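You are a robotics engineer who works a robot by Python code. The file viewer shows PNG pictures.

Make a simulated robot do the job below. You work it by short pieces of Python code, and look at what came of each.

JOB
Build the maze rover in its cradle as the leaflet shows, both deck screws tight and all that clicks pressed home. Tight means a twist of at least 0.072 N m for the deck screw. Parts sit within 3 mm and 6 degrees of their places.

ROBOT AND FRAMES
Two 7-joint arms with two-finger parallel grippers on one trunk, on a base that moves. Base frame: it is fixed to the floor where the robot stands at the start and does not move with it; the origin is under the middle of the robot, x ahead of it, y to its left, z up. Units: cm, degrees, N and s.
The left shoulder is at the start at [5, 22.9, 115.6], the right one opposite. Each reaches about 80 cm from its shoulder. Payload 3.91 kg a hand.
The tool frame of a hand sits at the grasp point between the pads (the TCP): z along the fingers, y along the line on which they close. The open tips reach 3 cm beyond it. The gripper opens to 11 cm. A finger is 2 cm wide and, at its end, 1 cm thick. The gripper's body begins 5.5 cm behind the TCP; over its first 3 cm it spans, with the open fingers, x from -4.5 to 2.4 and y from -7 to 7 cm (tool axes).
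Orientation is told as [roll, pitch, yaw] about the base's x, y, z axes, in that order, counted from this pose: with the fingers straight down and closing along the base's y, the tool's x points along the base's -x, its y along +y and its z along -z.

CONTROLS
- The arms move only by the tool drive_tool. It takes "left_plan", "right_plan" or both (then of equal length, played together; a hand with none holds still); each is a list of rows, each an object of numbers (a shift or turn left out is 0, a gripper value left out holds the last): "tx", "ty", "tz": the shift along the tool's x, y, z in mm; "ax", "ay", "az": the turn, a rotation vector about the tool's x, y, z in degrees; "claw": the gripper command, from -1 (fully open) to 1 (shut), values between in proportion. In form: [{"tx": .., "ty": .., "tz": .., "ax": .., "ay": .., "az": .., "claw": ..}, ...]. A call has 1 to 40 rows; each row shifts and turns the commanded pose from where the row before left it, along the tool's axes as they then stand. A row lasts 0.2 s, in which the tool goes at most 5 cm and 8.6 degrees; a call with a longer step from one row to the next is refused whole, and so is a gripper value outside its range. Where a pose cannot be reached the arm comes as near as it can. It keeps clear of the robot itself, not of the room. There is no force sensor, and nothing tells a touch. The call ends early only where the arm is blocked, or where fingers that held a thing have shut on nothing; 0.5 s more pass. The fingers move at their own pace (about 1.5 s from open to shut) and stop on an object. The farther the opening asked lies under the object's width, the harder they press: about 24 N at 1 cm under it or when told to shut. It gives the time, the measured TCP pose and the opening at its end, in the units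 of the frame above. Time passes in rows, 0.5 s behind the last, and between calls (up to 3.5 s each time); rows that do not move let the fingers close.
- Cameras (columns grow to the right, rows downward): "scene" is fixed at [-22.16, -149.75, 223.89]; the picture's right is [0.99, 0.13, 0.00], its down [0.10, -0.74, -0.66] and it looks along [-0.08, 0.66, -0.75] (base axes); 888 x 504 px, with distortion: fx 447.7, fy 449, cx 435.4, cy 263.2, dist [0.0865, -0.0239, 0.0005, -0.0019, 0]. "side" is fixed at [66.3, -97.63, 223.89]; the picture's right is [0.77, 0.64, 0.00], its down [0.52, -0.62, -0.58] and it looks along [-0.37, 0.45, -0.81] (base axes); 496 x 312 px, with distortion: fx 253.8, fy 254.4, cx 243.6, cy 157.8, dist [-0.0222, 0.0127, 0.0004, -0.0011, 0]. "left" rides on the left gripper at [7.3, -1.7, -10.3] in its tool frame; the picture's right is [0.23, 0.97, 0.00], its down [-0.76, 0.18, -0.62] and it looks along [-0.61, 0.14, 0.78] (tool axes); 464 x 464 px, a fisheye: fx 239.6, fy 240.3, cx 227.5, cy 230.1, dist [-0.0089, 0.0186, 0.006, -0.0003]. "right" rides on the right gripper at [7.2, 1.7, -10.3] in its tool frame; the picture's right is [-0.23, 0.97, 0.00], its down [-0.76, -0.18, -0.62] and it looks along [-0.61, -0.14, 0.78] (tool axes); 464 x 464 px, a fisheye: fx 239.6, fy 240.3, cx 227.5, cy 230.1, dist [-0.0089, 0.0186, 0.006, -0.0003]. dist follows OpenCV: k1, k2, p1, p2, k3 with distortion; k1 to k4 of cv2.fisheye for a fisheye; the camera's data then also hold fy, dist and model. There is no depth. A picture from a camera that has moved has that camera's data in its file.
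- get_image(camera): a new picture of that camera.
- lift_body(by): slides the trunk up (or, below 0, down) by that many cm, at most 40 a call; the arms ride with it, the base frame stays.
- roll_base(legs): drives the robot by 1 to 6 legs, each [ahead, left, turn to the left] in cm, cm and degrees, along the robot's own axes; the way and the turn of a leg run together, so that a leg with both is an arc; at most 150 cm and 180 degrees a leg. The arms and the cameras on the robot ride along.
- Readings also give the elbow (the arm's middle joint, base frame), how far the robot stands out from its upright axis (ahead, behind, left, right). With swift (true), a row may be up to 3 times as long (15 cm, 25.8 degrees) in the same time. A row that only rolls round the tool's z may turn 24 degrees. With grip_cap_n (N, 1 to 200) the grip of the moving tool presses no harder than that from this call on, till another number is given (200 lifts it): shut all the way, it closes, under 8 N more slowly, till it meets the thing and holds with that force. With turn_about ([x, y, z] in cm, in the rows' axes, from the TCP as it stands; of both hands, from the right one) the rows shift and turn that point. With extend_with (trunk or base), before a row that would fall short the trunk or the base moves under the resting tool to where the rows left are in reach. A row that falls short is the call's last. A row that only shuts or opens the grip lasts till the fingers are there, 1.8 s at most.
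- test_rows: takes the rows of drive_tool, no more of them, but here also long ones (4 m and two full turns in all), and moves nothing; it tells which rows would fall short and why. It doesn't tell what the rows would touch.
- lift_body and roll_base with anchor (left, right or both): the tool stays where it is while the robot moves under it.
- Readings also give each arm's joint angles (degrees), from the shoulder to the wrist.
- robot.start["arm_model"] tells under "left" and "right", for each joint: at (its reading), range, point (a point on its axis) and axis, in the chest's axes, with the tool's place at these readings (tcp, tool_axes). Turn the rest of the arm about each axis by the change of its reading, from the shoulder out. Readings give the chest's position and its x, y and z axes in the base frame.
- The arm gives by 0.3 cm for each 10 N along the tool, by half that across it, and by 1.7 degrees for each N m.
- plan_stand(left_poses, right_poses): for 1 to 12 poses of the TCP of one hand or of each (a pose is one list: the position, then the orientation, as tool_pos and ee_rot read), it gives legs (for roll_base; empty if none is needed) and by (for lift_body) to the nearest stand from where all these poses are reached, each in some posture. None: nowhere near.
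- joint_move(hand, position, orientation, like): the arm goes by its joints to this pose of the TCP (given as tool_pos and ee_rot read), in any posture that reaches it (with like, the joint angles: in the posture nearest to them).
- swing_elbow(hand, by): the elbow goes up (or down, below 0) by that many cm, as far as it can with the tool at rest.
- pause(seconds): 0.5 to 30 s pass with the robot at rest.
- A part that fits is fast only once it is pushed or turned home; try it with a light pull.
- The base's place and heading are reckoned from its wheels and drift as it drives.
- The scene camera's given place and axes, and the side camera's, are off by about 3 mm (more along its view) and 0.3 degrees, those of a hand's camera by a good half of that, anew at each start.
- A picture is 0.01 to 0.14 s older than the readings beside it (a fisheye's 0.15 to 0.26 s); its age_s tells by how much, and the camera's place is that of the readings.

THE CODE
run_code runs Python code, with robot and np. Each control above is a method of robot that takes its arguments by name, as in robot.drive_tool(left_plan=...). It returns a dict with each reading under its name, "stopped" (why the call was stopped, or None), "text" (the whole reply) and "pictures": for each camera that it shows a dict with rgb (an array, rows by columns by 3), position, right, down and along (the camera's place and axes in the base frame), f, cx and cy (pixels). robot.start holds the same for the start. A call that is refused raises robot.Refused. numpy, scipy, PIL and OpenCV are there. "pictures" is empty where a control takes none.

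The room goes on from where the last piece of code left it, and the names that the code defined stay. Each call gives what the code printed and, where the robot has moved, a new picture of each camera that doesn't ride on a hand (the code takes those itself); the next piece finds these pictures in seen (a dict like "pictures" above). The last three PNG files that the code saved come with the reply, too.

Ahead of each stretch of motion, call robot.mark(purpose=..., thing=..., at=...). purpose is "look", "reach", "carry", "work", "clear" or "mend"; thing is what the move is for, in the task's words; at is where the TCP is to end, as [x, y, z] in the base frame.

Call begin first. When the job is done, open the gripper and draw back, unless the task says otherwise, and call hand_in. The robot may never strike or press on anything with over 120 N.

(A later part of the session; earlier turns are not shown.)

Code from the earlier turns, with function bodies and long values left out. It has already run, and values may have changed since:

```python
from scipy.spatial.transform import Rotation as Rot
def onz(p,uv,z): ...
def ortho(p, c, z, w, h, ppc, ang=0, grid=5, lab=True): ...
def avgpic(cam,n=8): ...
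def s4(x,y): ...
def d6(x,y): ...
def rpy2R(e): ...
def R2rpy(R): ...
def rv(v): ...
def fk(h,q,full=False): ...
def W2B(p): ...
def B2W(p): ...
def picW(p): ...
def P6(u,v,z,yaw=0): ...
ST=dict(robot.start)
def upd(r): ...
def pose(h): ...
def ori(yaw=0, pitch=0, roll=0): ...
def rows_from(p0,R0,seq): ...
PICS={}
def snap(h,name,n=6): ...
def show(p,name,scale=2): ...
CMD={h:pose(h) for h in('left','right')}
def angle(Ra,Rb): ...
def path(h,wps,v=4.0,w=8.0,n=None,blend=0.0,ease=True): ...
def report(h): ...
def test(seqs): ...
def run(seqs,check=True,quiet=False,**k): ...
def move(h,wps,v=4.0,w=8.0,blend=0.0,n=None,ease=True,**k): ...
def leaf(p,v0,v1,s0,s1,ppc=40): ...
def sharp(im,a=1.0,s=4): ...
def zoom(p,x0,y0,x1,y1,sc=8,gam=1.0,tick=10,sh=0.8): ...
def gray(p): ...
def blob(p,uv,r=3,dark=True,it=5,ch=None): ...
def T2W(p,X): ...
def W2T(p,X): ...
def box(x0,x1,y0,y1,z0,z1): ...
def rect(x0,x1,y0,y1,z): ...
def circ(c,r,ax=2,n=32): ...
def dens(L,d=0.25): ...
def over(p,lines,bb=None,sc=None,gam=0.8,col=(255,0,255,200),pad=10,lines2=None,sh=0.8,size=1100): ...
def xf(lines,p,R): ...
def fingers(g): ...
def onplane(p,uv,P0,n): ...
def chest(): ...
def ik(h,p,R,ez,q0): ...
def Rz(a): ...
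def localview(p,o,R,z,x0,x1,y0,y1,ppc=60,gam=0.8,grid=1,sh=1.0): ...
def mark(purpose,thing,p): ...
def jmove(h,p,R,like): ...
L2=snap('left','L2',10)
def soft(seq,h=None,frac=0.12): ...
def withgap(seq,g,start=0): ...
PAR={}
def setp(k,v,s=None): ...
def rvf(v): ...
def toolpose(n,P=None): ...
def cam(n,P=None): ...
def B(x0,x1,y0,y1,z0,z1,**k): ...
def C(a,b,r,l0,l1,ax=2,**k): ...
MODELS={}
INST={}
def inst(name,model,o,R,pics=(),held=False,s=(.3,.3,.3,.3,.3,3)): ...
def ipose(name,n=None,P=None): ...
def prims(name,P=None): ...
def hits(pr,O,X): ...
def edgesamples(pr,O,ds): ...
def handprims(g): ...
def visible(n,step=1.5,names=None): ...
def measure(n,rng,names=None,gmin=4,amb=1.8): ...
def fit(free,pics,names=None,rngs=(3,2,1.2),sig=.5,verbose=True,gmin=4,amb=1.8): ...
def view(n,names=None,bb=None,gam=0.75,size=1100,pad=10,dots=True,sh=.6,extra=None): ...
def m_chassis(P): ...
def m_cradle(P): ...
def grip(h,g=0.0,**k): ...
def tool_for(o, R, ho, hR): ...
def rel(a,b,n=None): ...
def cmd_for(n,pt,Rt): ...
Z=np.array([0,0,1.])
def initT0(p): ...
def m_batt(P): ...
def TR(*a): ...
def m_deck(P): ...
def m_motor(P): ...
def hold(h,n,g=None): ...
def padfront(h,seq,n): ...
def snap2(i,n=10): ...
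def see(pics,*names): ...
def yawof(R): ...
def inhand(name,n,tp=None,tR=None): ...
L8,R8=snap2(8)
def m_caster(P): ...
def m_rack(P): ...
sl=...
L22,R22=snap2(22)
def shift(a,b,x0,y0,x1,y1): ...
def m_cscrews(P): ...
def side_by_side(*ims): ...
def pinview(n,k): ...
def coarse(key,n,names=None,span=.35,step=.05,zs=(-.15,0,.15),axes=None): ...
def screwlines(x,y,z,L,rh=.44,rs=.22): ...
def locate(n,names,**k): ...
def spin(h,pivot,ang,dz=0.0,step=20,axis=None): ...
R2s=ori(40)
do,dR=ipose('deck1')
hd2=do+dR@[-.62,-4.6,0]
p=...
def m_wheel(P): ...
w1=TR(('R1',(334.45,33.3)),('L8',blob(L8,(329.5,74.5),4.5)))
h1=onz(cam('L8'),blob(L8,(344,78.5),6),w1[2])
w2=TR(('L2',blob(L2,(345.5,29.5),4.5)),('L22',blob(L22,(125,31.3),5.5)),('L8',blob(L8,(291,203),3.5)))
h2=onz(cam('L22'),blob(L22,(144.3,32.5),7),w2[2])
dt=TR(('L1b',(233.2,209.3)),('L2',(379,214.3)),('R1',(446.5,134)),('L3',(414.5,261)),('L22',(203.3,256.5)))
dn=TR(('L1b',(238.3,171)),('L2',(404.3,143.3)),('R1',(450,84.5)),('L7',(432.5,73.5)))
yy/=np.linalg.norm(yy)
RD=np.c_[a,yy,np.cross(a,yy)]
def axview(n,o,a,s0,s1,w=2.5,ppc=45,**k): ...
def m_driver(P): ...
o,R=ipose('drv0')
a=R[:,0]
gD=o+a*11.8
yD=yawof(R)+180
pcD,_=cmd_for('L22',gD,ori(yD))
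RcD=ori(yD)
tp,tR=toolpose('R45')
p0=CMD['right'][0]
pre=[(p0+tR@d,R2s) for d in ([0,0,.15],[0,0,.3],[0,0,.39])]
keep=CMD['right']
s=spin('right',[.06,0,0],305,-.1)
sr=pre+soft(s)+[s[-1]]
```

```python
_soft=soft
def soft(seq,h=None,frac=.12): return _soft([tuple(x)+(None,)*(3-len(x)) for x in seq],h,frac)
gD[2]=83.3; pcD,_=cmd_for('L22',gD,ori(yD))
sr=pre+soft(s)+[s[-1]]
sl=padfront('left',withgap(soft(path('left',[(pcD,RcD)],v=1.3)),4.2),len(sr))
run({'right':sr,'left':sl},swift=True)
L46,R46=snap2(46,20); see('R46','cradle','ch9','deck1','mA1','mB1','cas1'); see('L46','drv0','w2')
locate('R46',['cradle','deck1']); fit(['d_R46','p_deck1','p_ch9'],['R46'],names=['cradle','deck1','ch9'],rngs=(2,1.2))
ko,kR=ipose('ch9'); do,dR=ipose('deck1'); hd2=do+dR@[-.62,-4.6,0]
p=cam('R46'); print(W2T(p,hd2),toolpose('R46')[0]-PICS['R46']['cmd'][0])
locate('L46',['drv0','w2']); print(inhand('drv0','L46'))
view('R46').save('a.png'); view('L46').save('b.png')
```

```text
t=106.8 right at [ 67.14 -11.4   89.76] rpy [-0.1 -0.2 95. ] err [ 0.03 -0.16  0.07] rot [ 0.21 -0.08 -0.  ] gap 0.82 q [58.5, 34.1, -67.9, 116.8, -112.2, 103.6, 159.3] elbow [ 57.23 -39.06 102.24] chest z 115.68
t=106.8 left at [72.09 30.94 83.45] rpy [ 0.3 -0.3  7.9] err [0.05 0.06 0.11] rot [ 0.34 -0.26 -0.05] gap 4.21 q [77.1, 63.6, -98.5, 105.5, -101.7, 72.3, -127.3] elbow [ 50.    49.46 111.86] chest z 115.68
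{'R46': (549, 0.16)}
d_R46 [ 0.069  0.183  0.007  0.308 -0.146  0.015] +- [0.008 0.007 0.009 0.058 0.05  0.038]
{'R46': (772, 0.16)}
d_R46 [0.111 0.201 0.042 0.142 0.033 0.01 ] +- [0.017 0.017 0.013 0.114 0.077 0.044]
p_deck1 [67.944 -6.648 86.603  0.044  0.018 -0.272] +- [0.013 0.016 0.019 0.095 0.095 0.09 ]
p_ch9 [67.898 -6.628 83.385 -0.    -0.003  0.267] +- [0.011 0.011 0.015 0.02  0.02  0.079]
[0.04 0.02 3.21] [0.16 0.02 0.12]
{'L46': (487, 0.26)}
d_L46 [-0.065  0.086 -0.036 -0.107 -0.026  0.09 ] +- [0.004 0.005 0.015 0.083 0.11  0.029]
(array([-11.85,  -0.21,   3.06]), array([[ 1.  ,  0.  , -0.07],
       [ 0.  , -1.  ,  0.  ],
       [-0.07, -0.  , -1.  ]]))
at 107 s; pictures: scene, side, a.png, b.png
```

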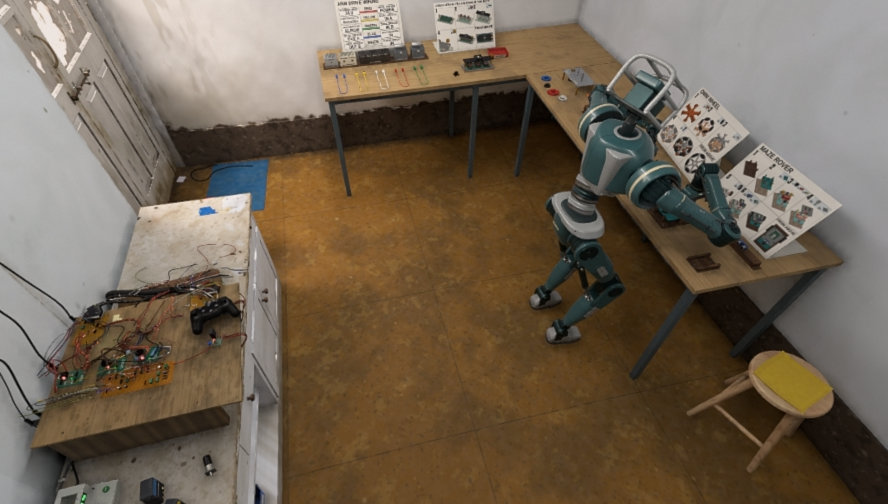

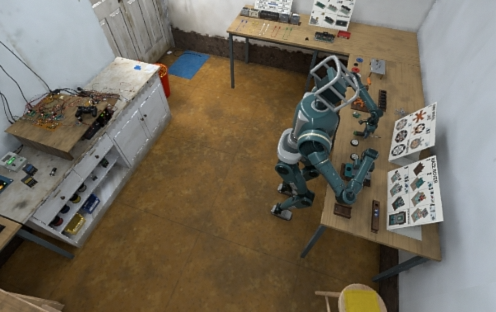

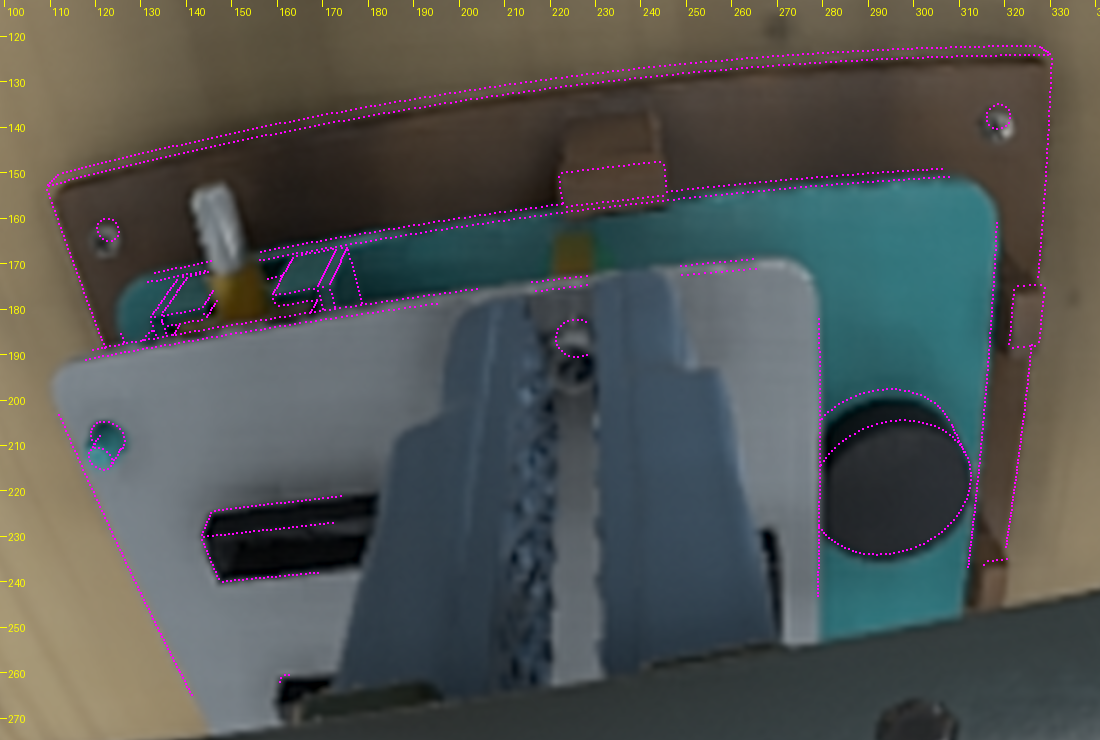

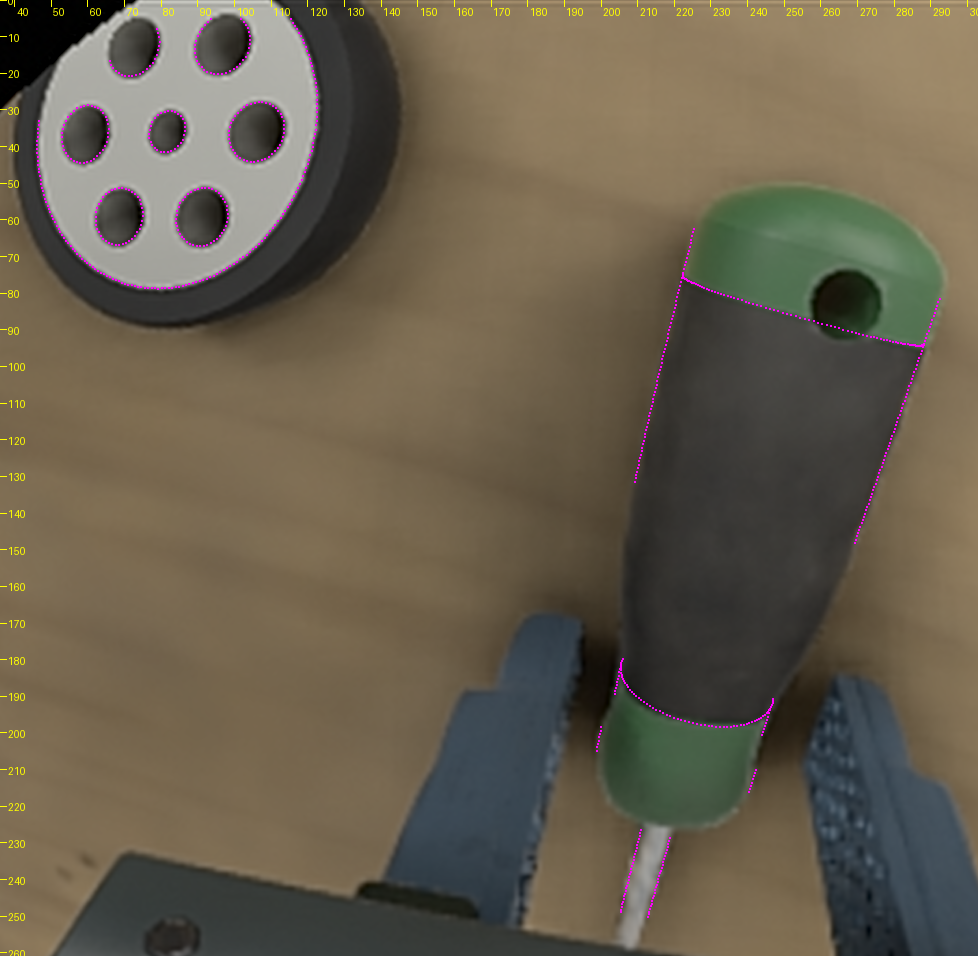

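```python
ho,hR=inhand('drv0','L46'); ho[1]=0; tl=np.arcsin(-hR[2,0]); hR=np.array([[np.cos(tl),0,-np.sin(tl)],[0,-1,0],[-np.sin(tl),0,-np.cos(tl)]]); print(np.degrees(tl))
pH=np.array([70,11,95.]); RHo=ori(90,-45)
aH=RHo@hR[:,0]; tipH=pH+RHo@ho; el=np.degrees(np.arccos(aH[2])); RR=rv([el,0,0])@ori(-180); print(aH,RR[:,2],tipH)
pR=tipH+aH*16.9
pl,Rl=CMD['left']; p0,Rc=CMD['right']; pl=pl+Rl@[0,-.15,0]
mark('reach','the screwdriver',pl)
run({'left':[(pl,Rl),(pl,Rl,0)],'right':[(p0,Rc,2.0),(p0,Rc,2.0)]})
L47,R47=snap2(47,20)
sl=soft(path('left',[(pl+Z*4,None),(pl+[-.3,-4,9],ori(25,-6)),(pH,RHo)],v=2.5,w=7.5,blend=.5))
sr=withgap(soft(path('right',[(p0+Z*3,None),(pR+aH*8+[-1,-8,-2],rv([el*.4,0,0])@ori(-222)),(pR+aH*8,RR)],v=2.5,w=7.5,blend=.5,n=len(sl)+1)),5.5,3)
print(len(sl),len(sr),min((p+R@ho)[2] for p,R,_ in sl[3:]),test({'left':sl+[sl[-1]]*(len(sr)-len(sl)),'right':sr}))
if ST['left_finger_gap']>2:
    mark('carry','the screwdriver',pH)
    run({'left':sl,'right':sr})
L48,R48=snap2(48,10)
inst('drvL','driver',ho,hR,['L48','R48'],held=True,s=(.1,.1,.2,.1,2,1)); INST['drvL']['via']={'R48':'L48'}
see('L48','cradle','deck1','ch9','w1','cas1'); see('R48','w1','w2')
view('L48',bb=(0,0,464,290)).save('a.png'); view('R48',bb=(0,0,464,290)).save('b.png')
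```

```text
3.7486598892637284
[-0.   -0.66  0.75] [ 0.    0.66 -0.75] [70.   17.21 84.46]
t=107.9 left at [72.09 30.87 83.4 ] rpy [ 0.3 -0.3  7.8] err [0.03 0.14 0.06] rot [ 0.34 -0.26 -0.15] gap 2.69 q [77.0, 63.5, -98.4, 105.5, -101.8, 72.3, -127.1] elbow [ 50.45  49.23 111.85] chest z 115.68
t=107.9 right at [ 67.34 -11.45  89.61] rpy [-0.3  0.2 94.8] err [ 0.23 -0.22 -0.08] rot [-0.17 -0.32 -0.2 ] gap 1.95 q [58.5, 34.0, -68.1, 116.7, -112.5, 103.8, 159.5] elbow [ 57.65 -38.72 102.28] chest z 115.68
17 19 84.45744647757897 every row is in reach
t=112.1 left at [70.09 10.79 94.87] rpy [-0.3 45.1 89.7] err [ 0.09 -0.21 -0.13] rot [-0.1  -0.21 -0.09] gap 2.66 q [77.1, 59.4, -88.6, 115.7, -69.6, 48.3, -46.1] elbow [ 52.41  48.27 111.84] chest z 115.68
t=112.1 right at [ 70.21   0.55 103.07] rpy [-41.3   0.  180. ] err [ 0.21 -0.24 -0.11] rot [ 0.05  0.   -0.  ] gap 5.51 q [63.2, 29.0, -55.0, 112.2, -93.2, 77.7, 73.2] elbow [ 59.69 -36.98 103.96] chest z 115.68
at 112 s; pictures: scene, side, a.png, b.png
```

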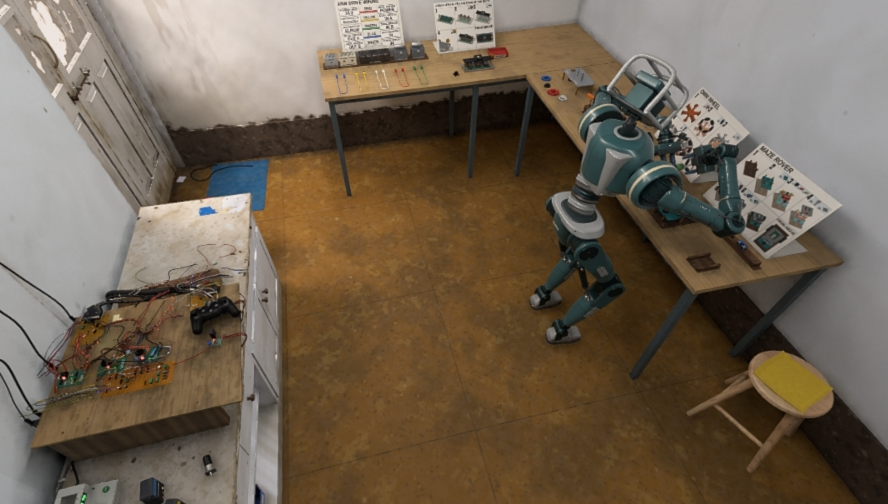

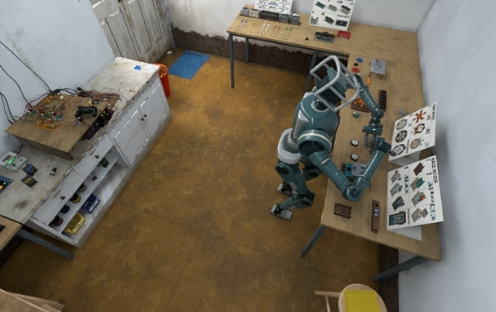

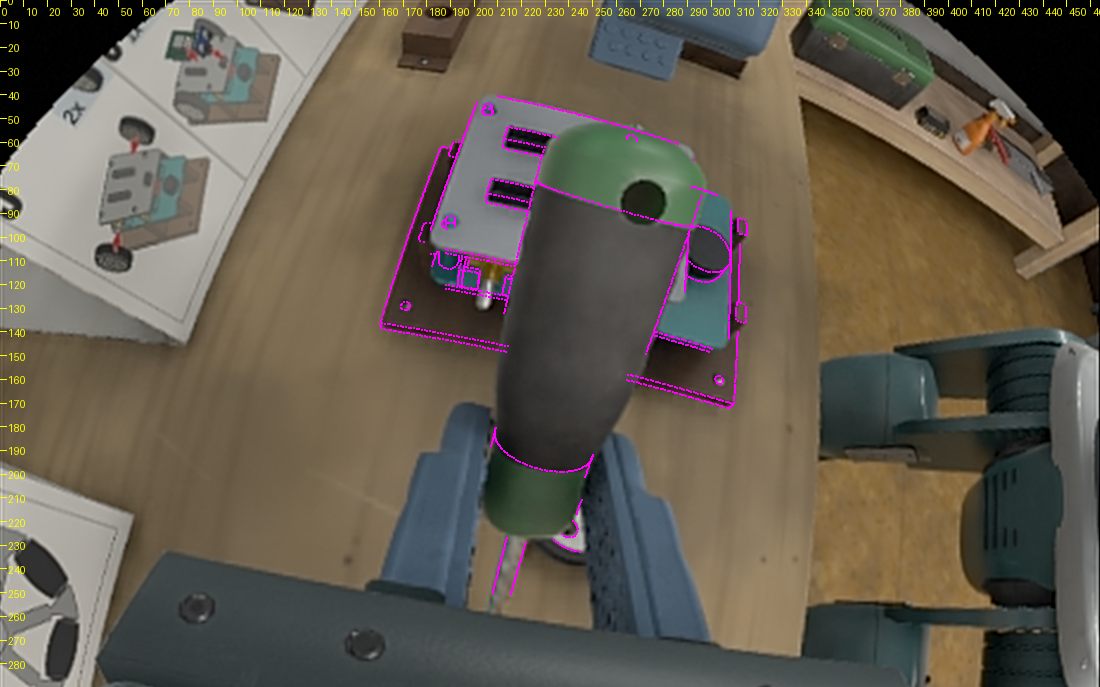

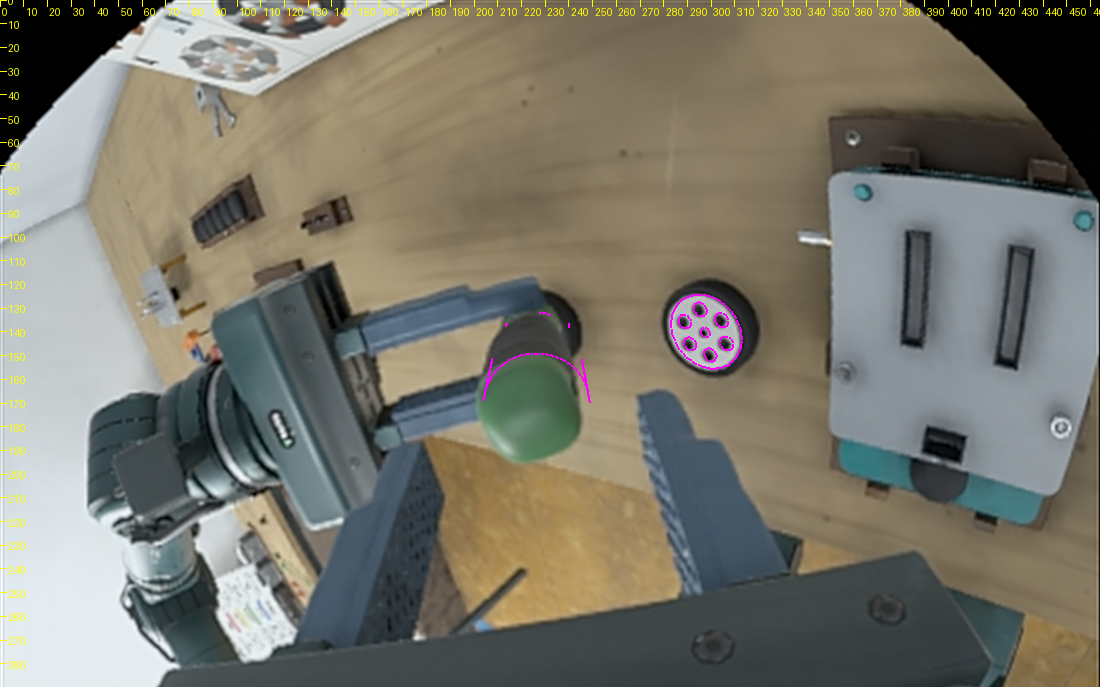

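```python
see('R48','cradle','deck1','ch9','cas1'); INST['w2']['pics'].remove('R48')
fit(['d_R48','d_L48','p_deck1','p_ch9'],['R48','L48'],names=['cradle','deck1','ch9','w1'],rngs=(2.5,2,1.2))
fit(['p_drvL'],['R48','L48'],names=['drvL'],rngs=(4,3,2,1.2))
o,R=ipose('drvL','L48'); p=cam('R48'); print([W2T(p,o+R[:,0]*s) for s in(0,11.8,15.5,19.4)])
view('R48',bb=(180,110,270,205),size=900).save('a.png'); view('L48',bb=(190,0,330,130),size=900,extra=xf(fingers(5.5),p['tp'],p['tR'])).save('b.png')
side_by_side(zoom(R48,342,143,372,173,20,.9,5),zoom(R48,432,165,462,195,20,1.0,5)).save('c.png')
```

```text
{'R48': (876, 0.15), 'L48': (574, 0.15)}
d_R48 [-0.048 -0.02  -0.134 -0.184 -0.079  0.127] +- [0.029 0.031 0.016 0.078 0.083 0.044]
d_L48 [-0.047  0.082  0.024 -0.005 -0.127  0.105] +- [0.028 0.021 0.031 0.089 0.072 0.048]
p_deck1 [67.903 -6.765 86.557  0.021  0.028 -0.228] +- [0.01  0.011 0.015 0.08  0.083 0.065]
p_ch9 [67.973 -6.7   83.419 -0.001  0.006 -0.121] +- [0.01  0.016 0.016 0.02  0.02  0.09 ]
{'R48': (77, 0.22), 'L48': (211, 0.26)}
p_drvL [-11.854   0.002   3.091   0.      0.427   0.074] +- [0.007 0.018 0.044 0.1   0.148 0.062]
[array([-0.07, -0.22, 24.89]), array([-0.14, -0.3 , 13.09]), array([-0.16, -0.32,  9.39]), array([-0.19, -0.34,  5.49])]
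at 112 s; pictures: a.png, b.png, c.png
```

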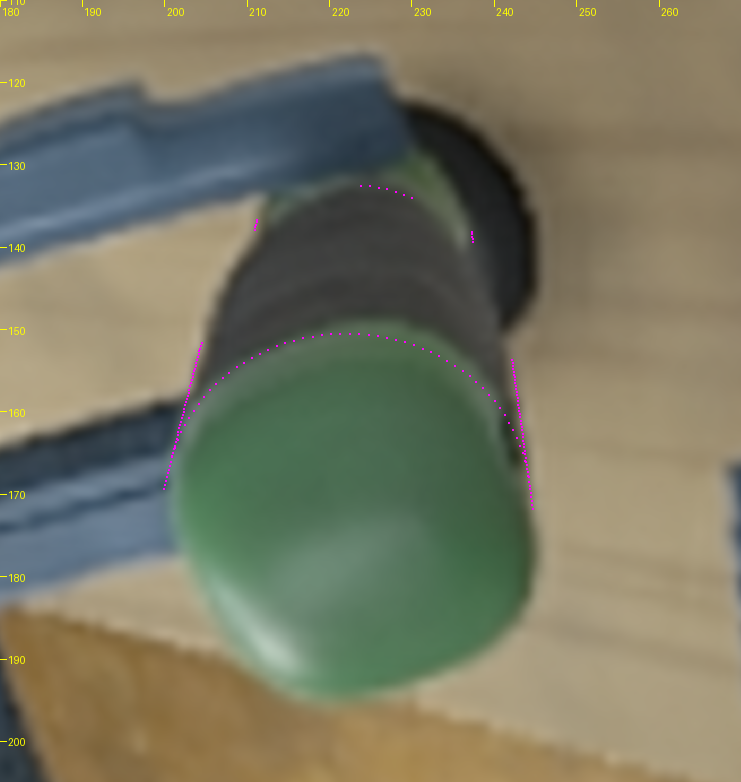

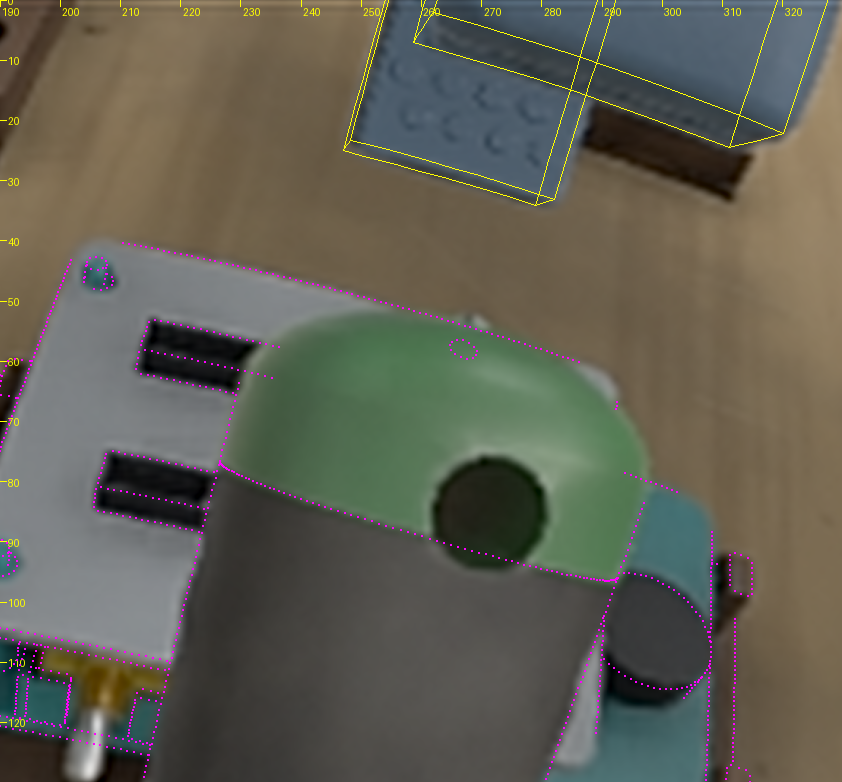

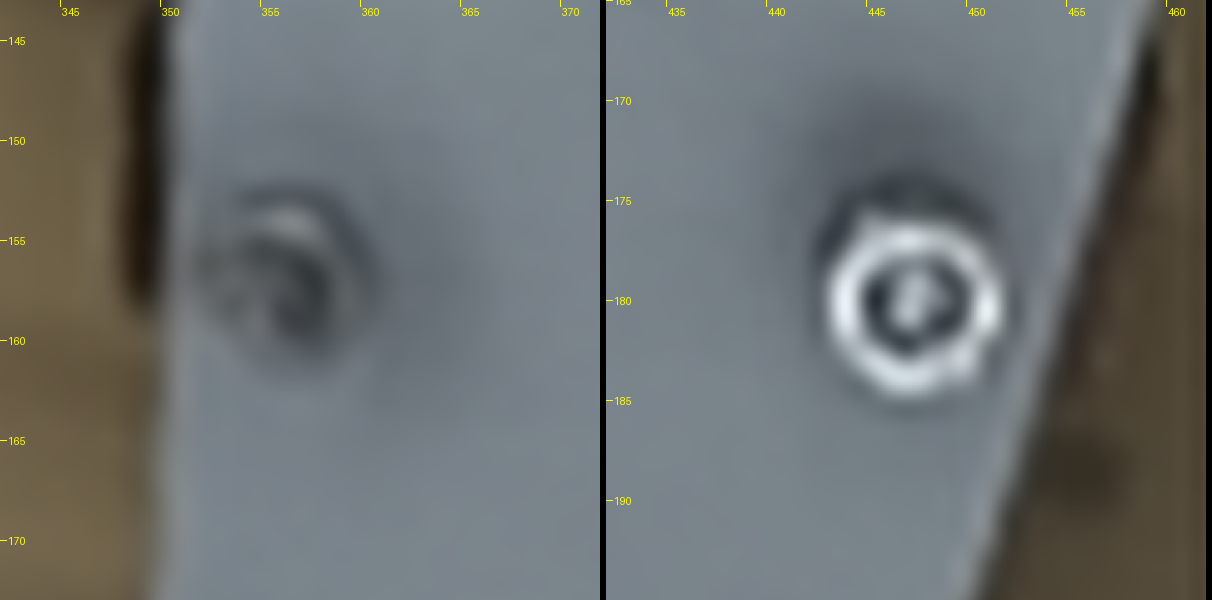

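```python
p0,Rc=CMD['right']; pRc=p0+Rc@[-.15,-.3,7.95]
mark('reach','the screwdriver',pRc)
s=soft(path('right',[(p0+Rc@[-.15,-.3,1.5],None),(pRc,None)],v=2.0)); run({'right':withgap(s,4.4,3)})
L49,R49=snap2(49,10)
see('L49','cradle','deck1','ch9','w1','cas1','drvL'); see('R49','w1','cradle','deck1','ch9','cas1','drvL'); INST['drvL']['via']['R49']='L49'
locate('R49',['cradle','deck1','w1']); locate('L49',['cradle','deck1'])
o,R=ipose('drvL','L49'); p=cam('R49'); print([W2T(p,o+R[:,0]*s) for s in(0,11.8,15.5,19.4)])
view('R49',bb=(120,60,330,290),size=1000).save('a.png'); view('L49',bb=(150,0,400,260),size=1000,extra=xf(fingers(4.4),p['tp'],p['tR'])).save('b.png')
```

```text
t=113.9 right at [69.9  6.1 97.1] rpy [-41.2  -0.2 179.9] err [ 0.05 -0.15 -0.3 ] rot [-0.05  0.2  -0.1 ] gap 4.37 q [59.2, 21.2, -62.3, 107.0, -103.1, 71.7, 73.8] elbow [ 60.22 -32.7  101.19] chest z 115.68
{'R49': (469, 0.15)}
d_R49 [ 0.037  0.058 -0.052 -0.064 -0.161  0.137] +- [0.021 0.014 0.017 0.063 0.087 0.037]
{'L49': (396, 0.14)}
d_L49 [-0.024  0.102  0.03   0.024 -0.111  0.096] +- [0.027 0.023 0.031 0.094 0.065 0.056]
[array([ 0.14,  0.13, 16.77]), array([0.05, 0.06, 4.97]), array([0.02, 0.03, 1.27]), array([-0.  ,  0.01, -2.63])]
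at 114 s; pictures: scene, side, a.png, b.png
```

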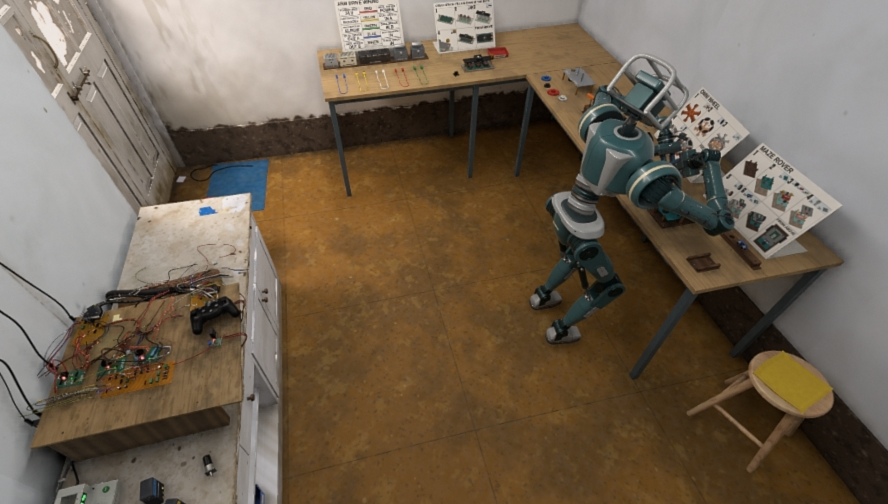

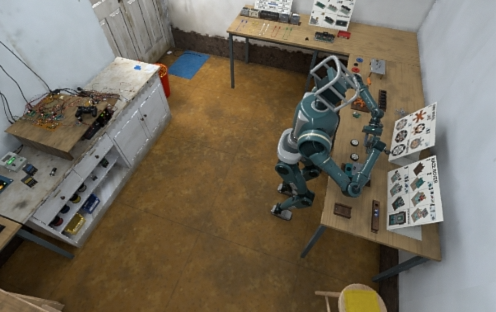

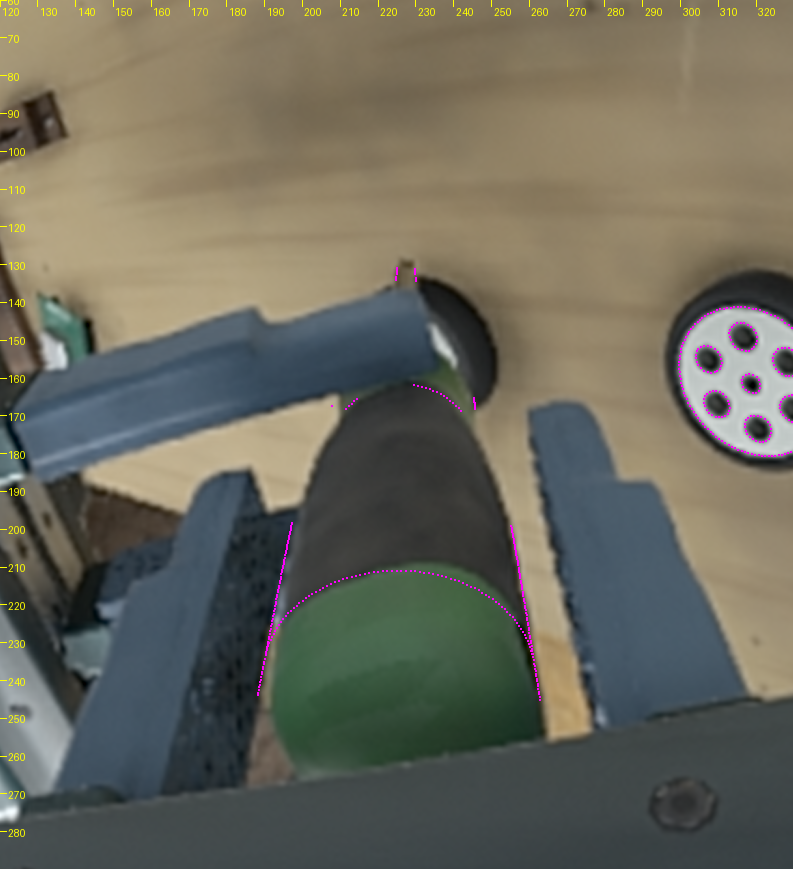

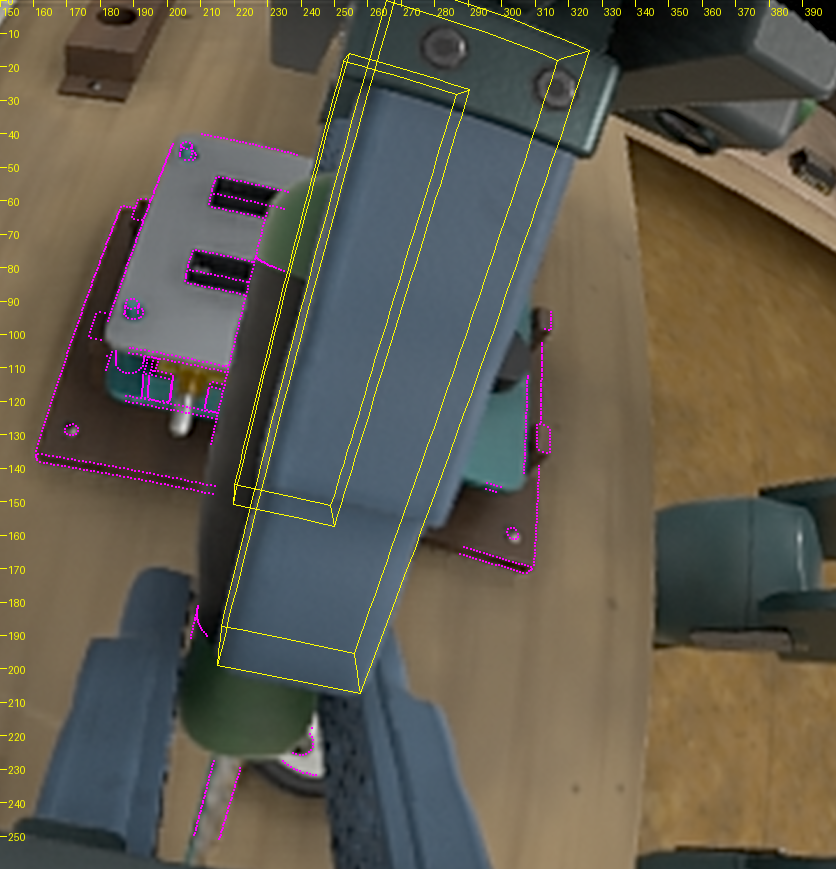

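```python
grip('right',0)
if ST['right_finger_gap']>2.8:
    mark('clear','the screwdriver',CMD['left'][0]); grip('left',6.5)
HAND={'left':CMD['left'],'right':CMD['right']}
L50,R50=snap2(50,10)
do,dR=ipose('deck1'); ko,kR=ipose('ch9'); SL=ko+kR@[-.584,4.593,0]; SL[2]=87.22; SR=ko+kR@[-.584,-4.593,0]; SR[2]=87.22; print(SL,SR)
p0,Rc=CMD['right']; pt=SL+Z*(16.77+1.3)-[.12,-.03,0]
sA=soft(path('right',[(p0+[0,-3.5,1.5],rv([el*.72,0,0])@ori(-172)),(pt+[.5,1.5,-.2],rv([el*.25,0,0])@ori(-110)),(pt+Z*.8,ori(-20)),(pt,ori(50))],v=2,w=8.3,blend=.5))
print(len(sA),np.array([p+R@[0,0,16.8] for p,R,_ in sA])[::2],test({'right':sA}))
view('R49',bb=(150,100,300,280),dots=False,size=800).save('a.png'); zoom(R50,150,100,300,280,3.86,.75).save('b.png')
```

```text
t=114.6 right at [69.92  6.06 97.06] rpy [-41.1  -0.2 180. ] err [ 0.07 -0.2  -0.34] rot [-0.15  0.2   0.  ] gap 2.93 q [59.1, 21.3, -62.3, 107.0, -103.1, 71.8, 73.7] elbow [ 59.97 -32.74 101.26] chest z 115.68
t=115.6 left at [70.08 10.83 94.89] rpy [-0.3 45.1 89.7] err [ 0.08 -0.17 -0.11] rot [-0.1  -0.21 -0.09] gap 6.47 q [77.1, 59.5, -88.6, 115.7, -69.4, 48.3, -46.3] elbow [ 52.41  48.27 111.84] chest z 115.68
[67.43 -2.1  87.22] [ 67.35 -11.29  87.22]
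32 [[69.8  15.76 84.6 ]
 [69.5  10.52 84.57]
 [68.5   8.4  85.52]
 [67.91  6.16 86.54]
 [67.72  3.92 87.69]
 [67.65  2.21 88.59]
 [67.25  1.43 88.7 ]
 [66.99  0.59 88.81]
 [66.91 -0.28 88.94]
 [67.   -1.13 89.08]
 [67.24 -1.9  89.25]
 [67.31 -2.07 89.15]
 [67.31 -2.07 88.96]
 [67.31 -2.07 88.77]
 [67.31 -2.07 88.59]
 [67.31 -2.07 88.49]] every row is in reach
at 116 s; pictures: scene, side, a.png, b.png
```

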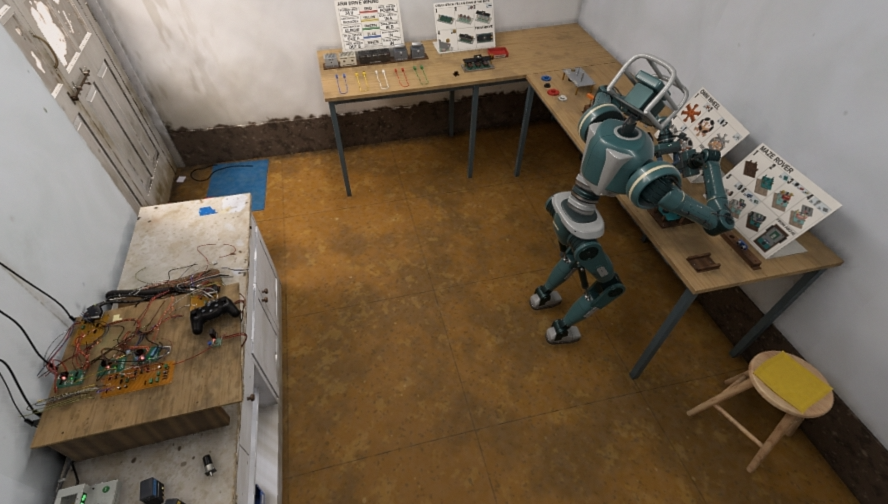

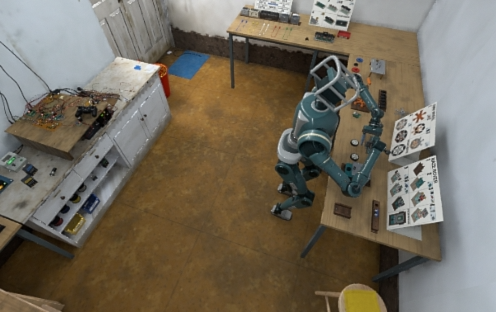

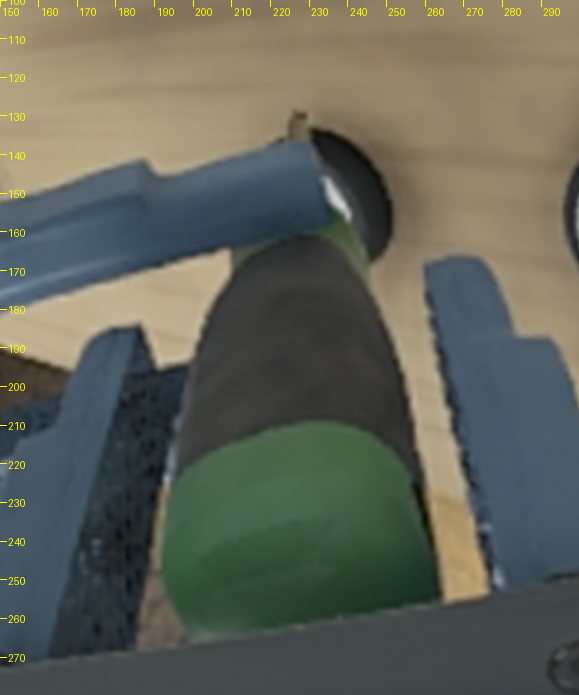

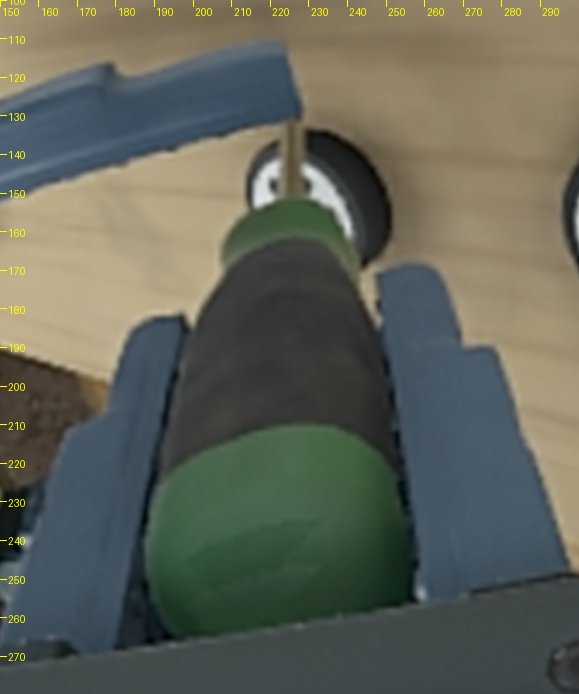

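```python
mark('carry','the screwdriver',pt)
run({'right':sA+[sA[-1]]}); print(ST['text'])
L51,R51=snap2(51,20)
see('L51','cradle','deck1','ch9','w1','cas1'); see('R51','w1','cradle','deck1','ch9','cas1')
inst('drvR','driver',[.1,0,16.77],np.array([[0,0,1.],[0,1,0],[-1,0,0]]),['R51','L51'],held=True,s=(.2,.2,.15,.7,.7,.01)); INST['drvR']['via']={'L51':'R51'}
locate('R51',['cradle','deck1','w1']); locate('L51',['cradle','deck1','w1'])
view('R51',bb=(130,50,330,230),size=1000).save('a.png'); view('L51',bb=(150,0,330,180),size=1000).save('b.png')
```

```text
t=122.3 right at [ 67.51  -2.24 105.15] rpy [ 0.   0.2 49.9] err [ 0.2  -0.16 -0.14] rot [-0.15  0.13 -0.1 ] gap 2.93 q [94.2, 18.9, -78.8, 106.0, -82.6, 101.0, -142.4] elbow [ 64.42 -31.57 118.21] chest z 115.66
t: 122.3
left_tool_pos: [61.36, 35.55, 94.83]
left_ee_rot: [-0.3, 45.1, 110.9]
left_finger_gap: 6.47
left_joint angles: [76.9, 59.5, -88.5, 115.6, -69.5, 48.3, -46.3]
left_elbow: [30.95, 64.09, 111.66]
right_tool_pos: [63.71, 22.44, 105.15]
right_ee_rot: [0.0, 0.2, 71.2]
right_finger_gap: 2.93
right_joint angles: [94.2, 18.9, -78.8, 106.0, -82.6, 101.0, -142.4]
right_elbow: [71.49, -6.01, 118.21]
right joints allow a turn about the tool's z of: [320.0, -30.0]
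trunk travel left (down, up): [-37.6, 12.7]
robot x, y, heading: [27.31, 10.78, 20.8]
stands out: [45.8, 29.5, 54.8, 36.8]
chest position: [27.84, 10.82, 115.66]
chest axes: [[0.9357, 0.3529, -0.0001], [-0.3529, 0.9357, 0.0], [0.0001, 0.0, 1.0]]
{'R51': (713, 0.14)}
d_R51 [0.076 0.179 0.001 0.142 0.026 0.106] +- [0.032 0.024 0.016 0.064 0.089 0.04 ]
{'L51': (912, 0.13)}
d_L51 [-0.051  0.067  0.012  0.004 -0.103  0.086] +- [0.017 0.015 0.022 0.07  0.054 0.031]
at 122 s; pictures: scene, side, a.png, b.png
```

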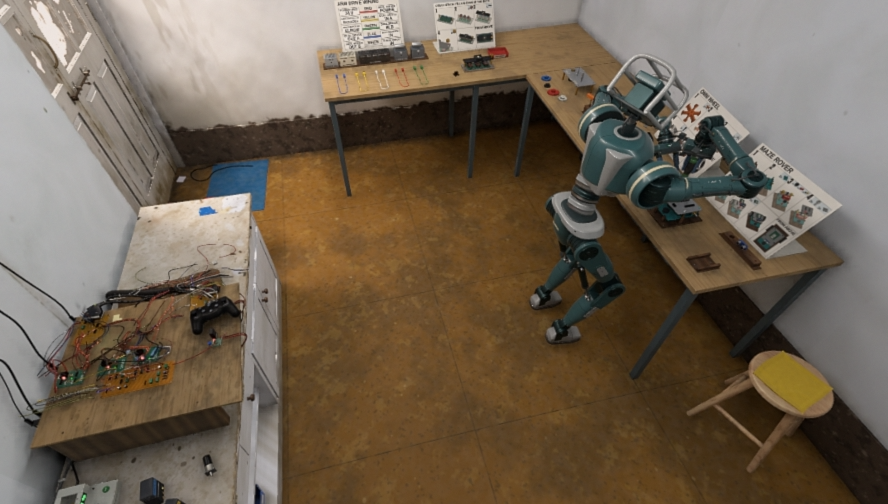

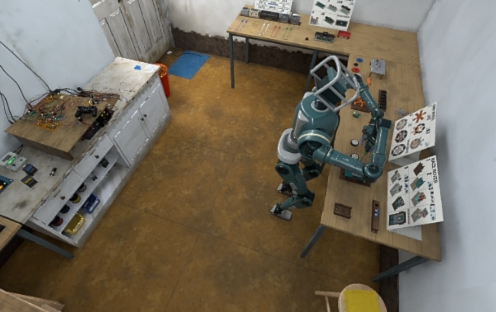

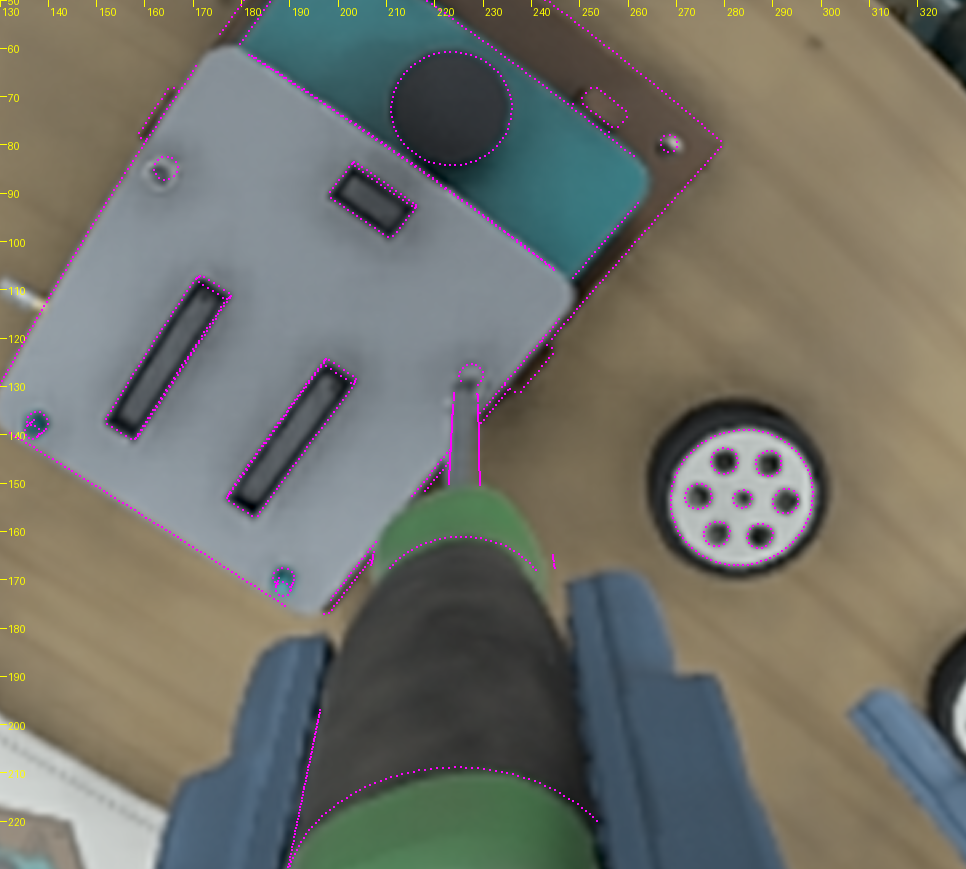

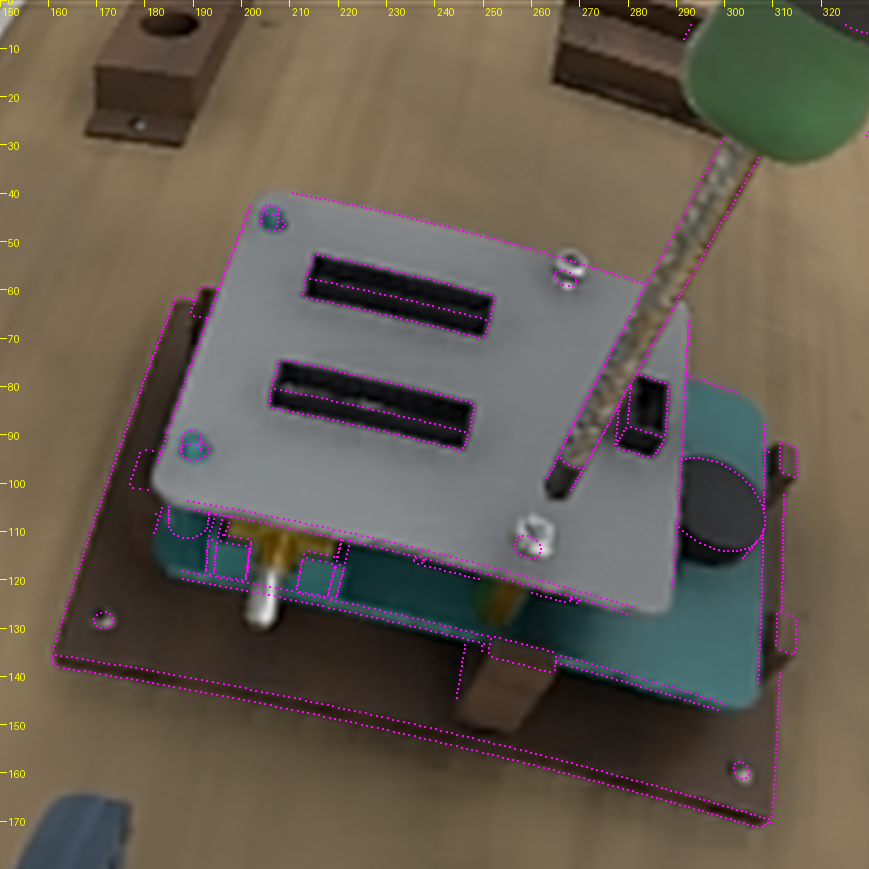

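```python
def m_shaft(P):
    r,sb=P['shaft']; return [C(0,0,r,sb,9.6,0,norim=(-1,1)),C(0,0,r,.35,sb,0,norim=(-1,)),C(0,0,1.3,10.1,13,0,noedge=1),C(0,0,1.55,13,20,0,noedge=1)]
MODELS['shaft']=m_shaft; setp('shaft',[.28,1.33],[.03,.005]); INST['drvR']['model']='shaft'
setp('p_drvR',[.1,0,16.77,0,.3,0],(.2,.2,.15,.3,.3,.01))
fit(['p_drvR','shaft'],['R51','L51'],names=['drvR'],rngs=(2,1.5,1.2))
p=cam('R51'); tip,R=ipose('drvR','R51'); print(tip)
SLm=TR(('R48',(356.2,158)),('L51',(261.1,109.7)),('R43',(327.3,233)))
SRm=TR(('R48',(447.3,180.5)),('L51',(268.3,54.5)),('R51',(163.2,85.8)))
ex=circ(SLm,.4)+circ(SRm,.4)+circ(tip,.1)
side_by_side(view('L51',bb=(250,88,280,122),size=700,extra=ex),view('R51',bb=(213,116,243,150),size=700,extra=ex)).save('a.png')
side_by_side(view('L51',bb=(250,88,280,122),size=700,dots=False,gam=1),view('R51',bb=(213,116,243,150),size=700,dots=False,gam=1)).save('b.png')
side_by_side(view('L51',bb=(255,42,285,72),size=600,extra=ex,gam=1),view('R51',bb=(148,70,178,100),size=600,extra=ex,gam=1),view('R43',bb=(312,215,342,245),size=600,extra=ex,gam=1)).save('c.png')
do,dR=ipose('deck1'); print(do+dR@[-.61,4.6,0],do+dR@[-.61,-4.6,0])
```

```text
{'R51': (52, 0.15), 'L51': (123, 0.2)}
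p_drvR [ 0.118 -0.03  16.677  0.411  0.067 -0.   ] +- [0.022 0.012 0.05  0.141 0.251 0.01 ]
shaft [0.292 1.33 ] +- [0.005 0.005]
[67.35 -2.36 88.41]
[67.42 -2.16 87.31] [[-0.1, -0.1], [-0.4, -0.4], [0.6, -0.6]]
[ 67.26 -11.3   87.2 ] [[-0.2, -0.4], [0.1, -0.1], [0.0, -0.2]]
[67.35 -2.16 86.56] [ 67.24 -11.36  86.56]
at 122 s; pictures: a.png, b.png, c.png
```

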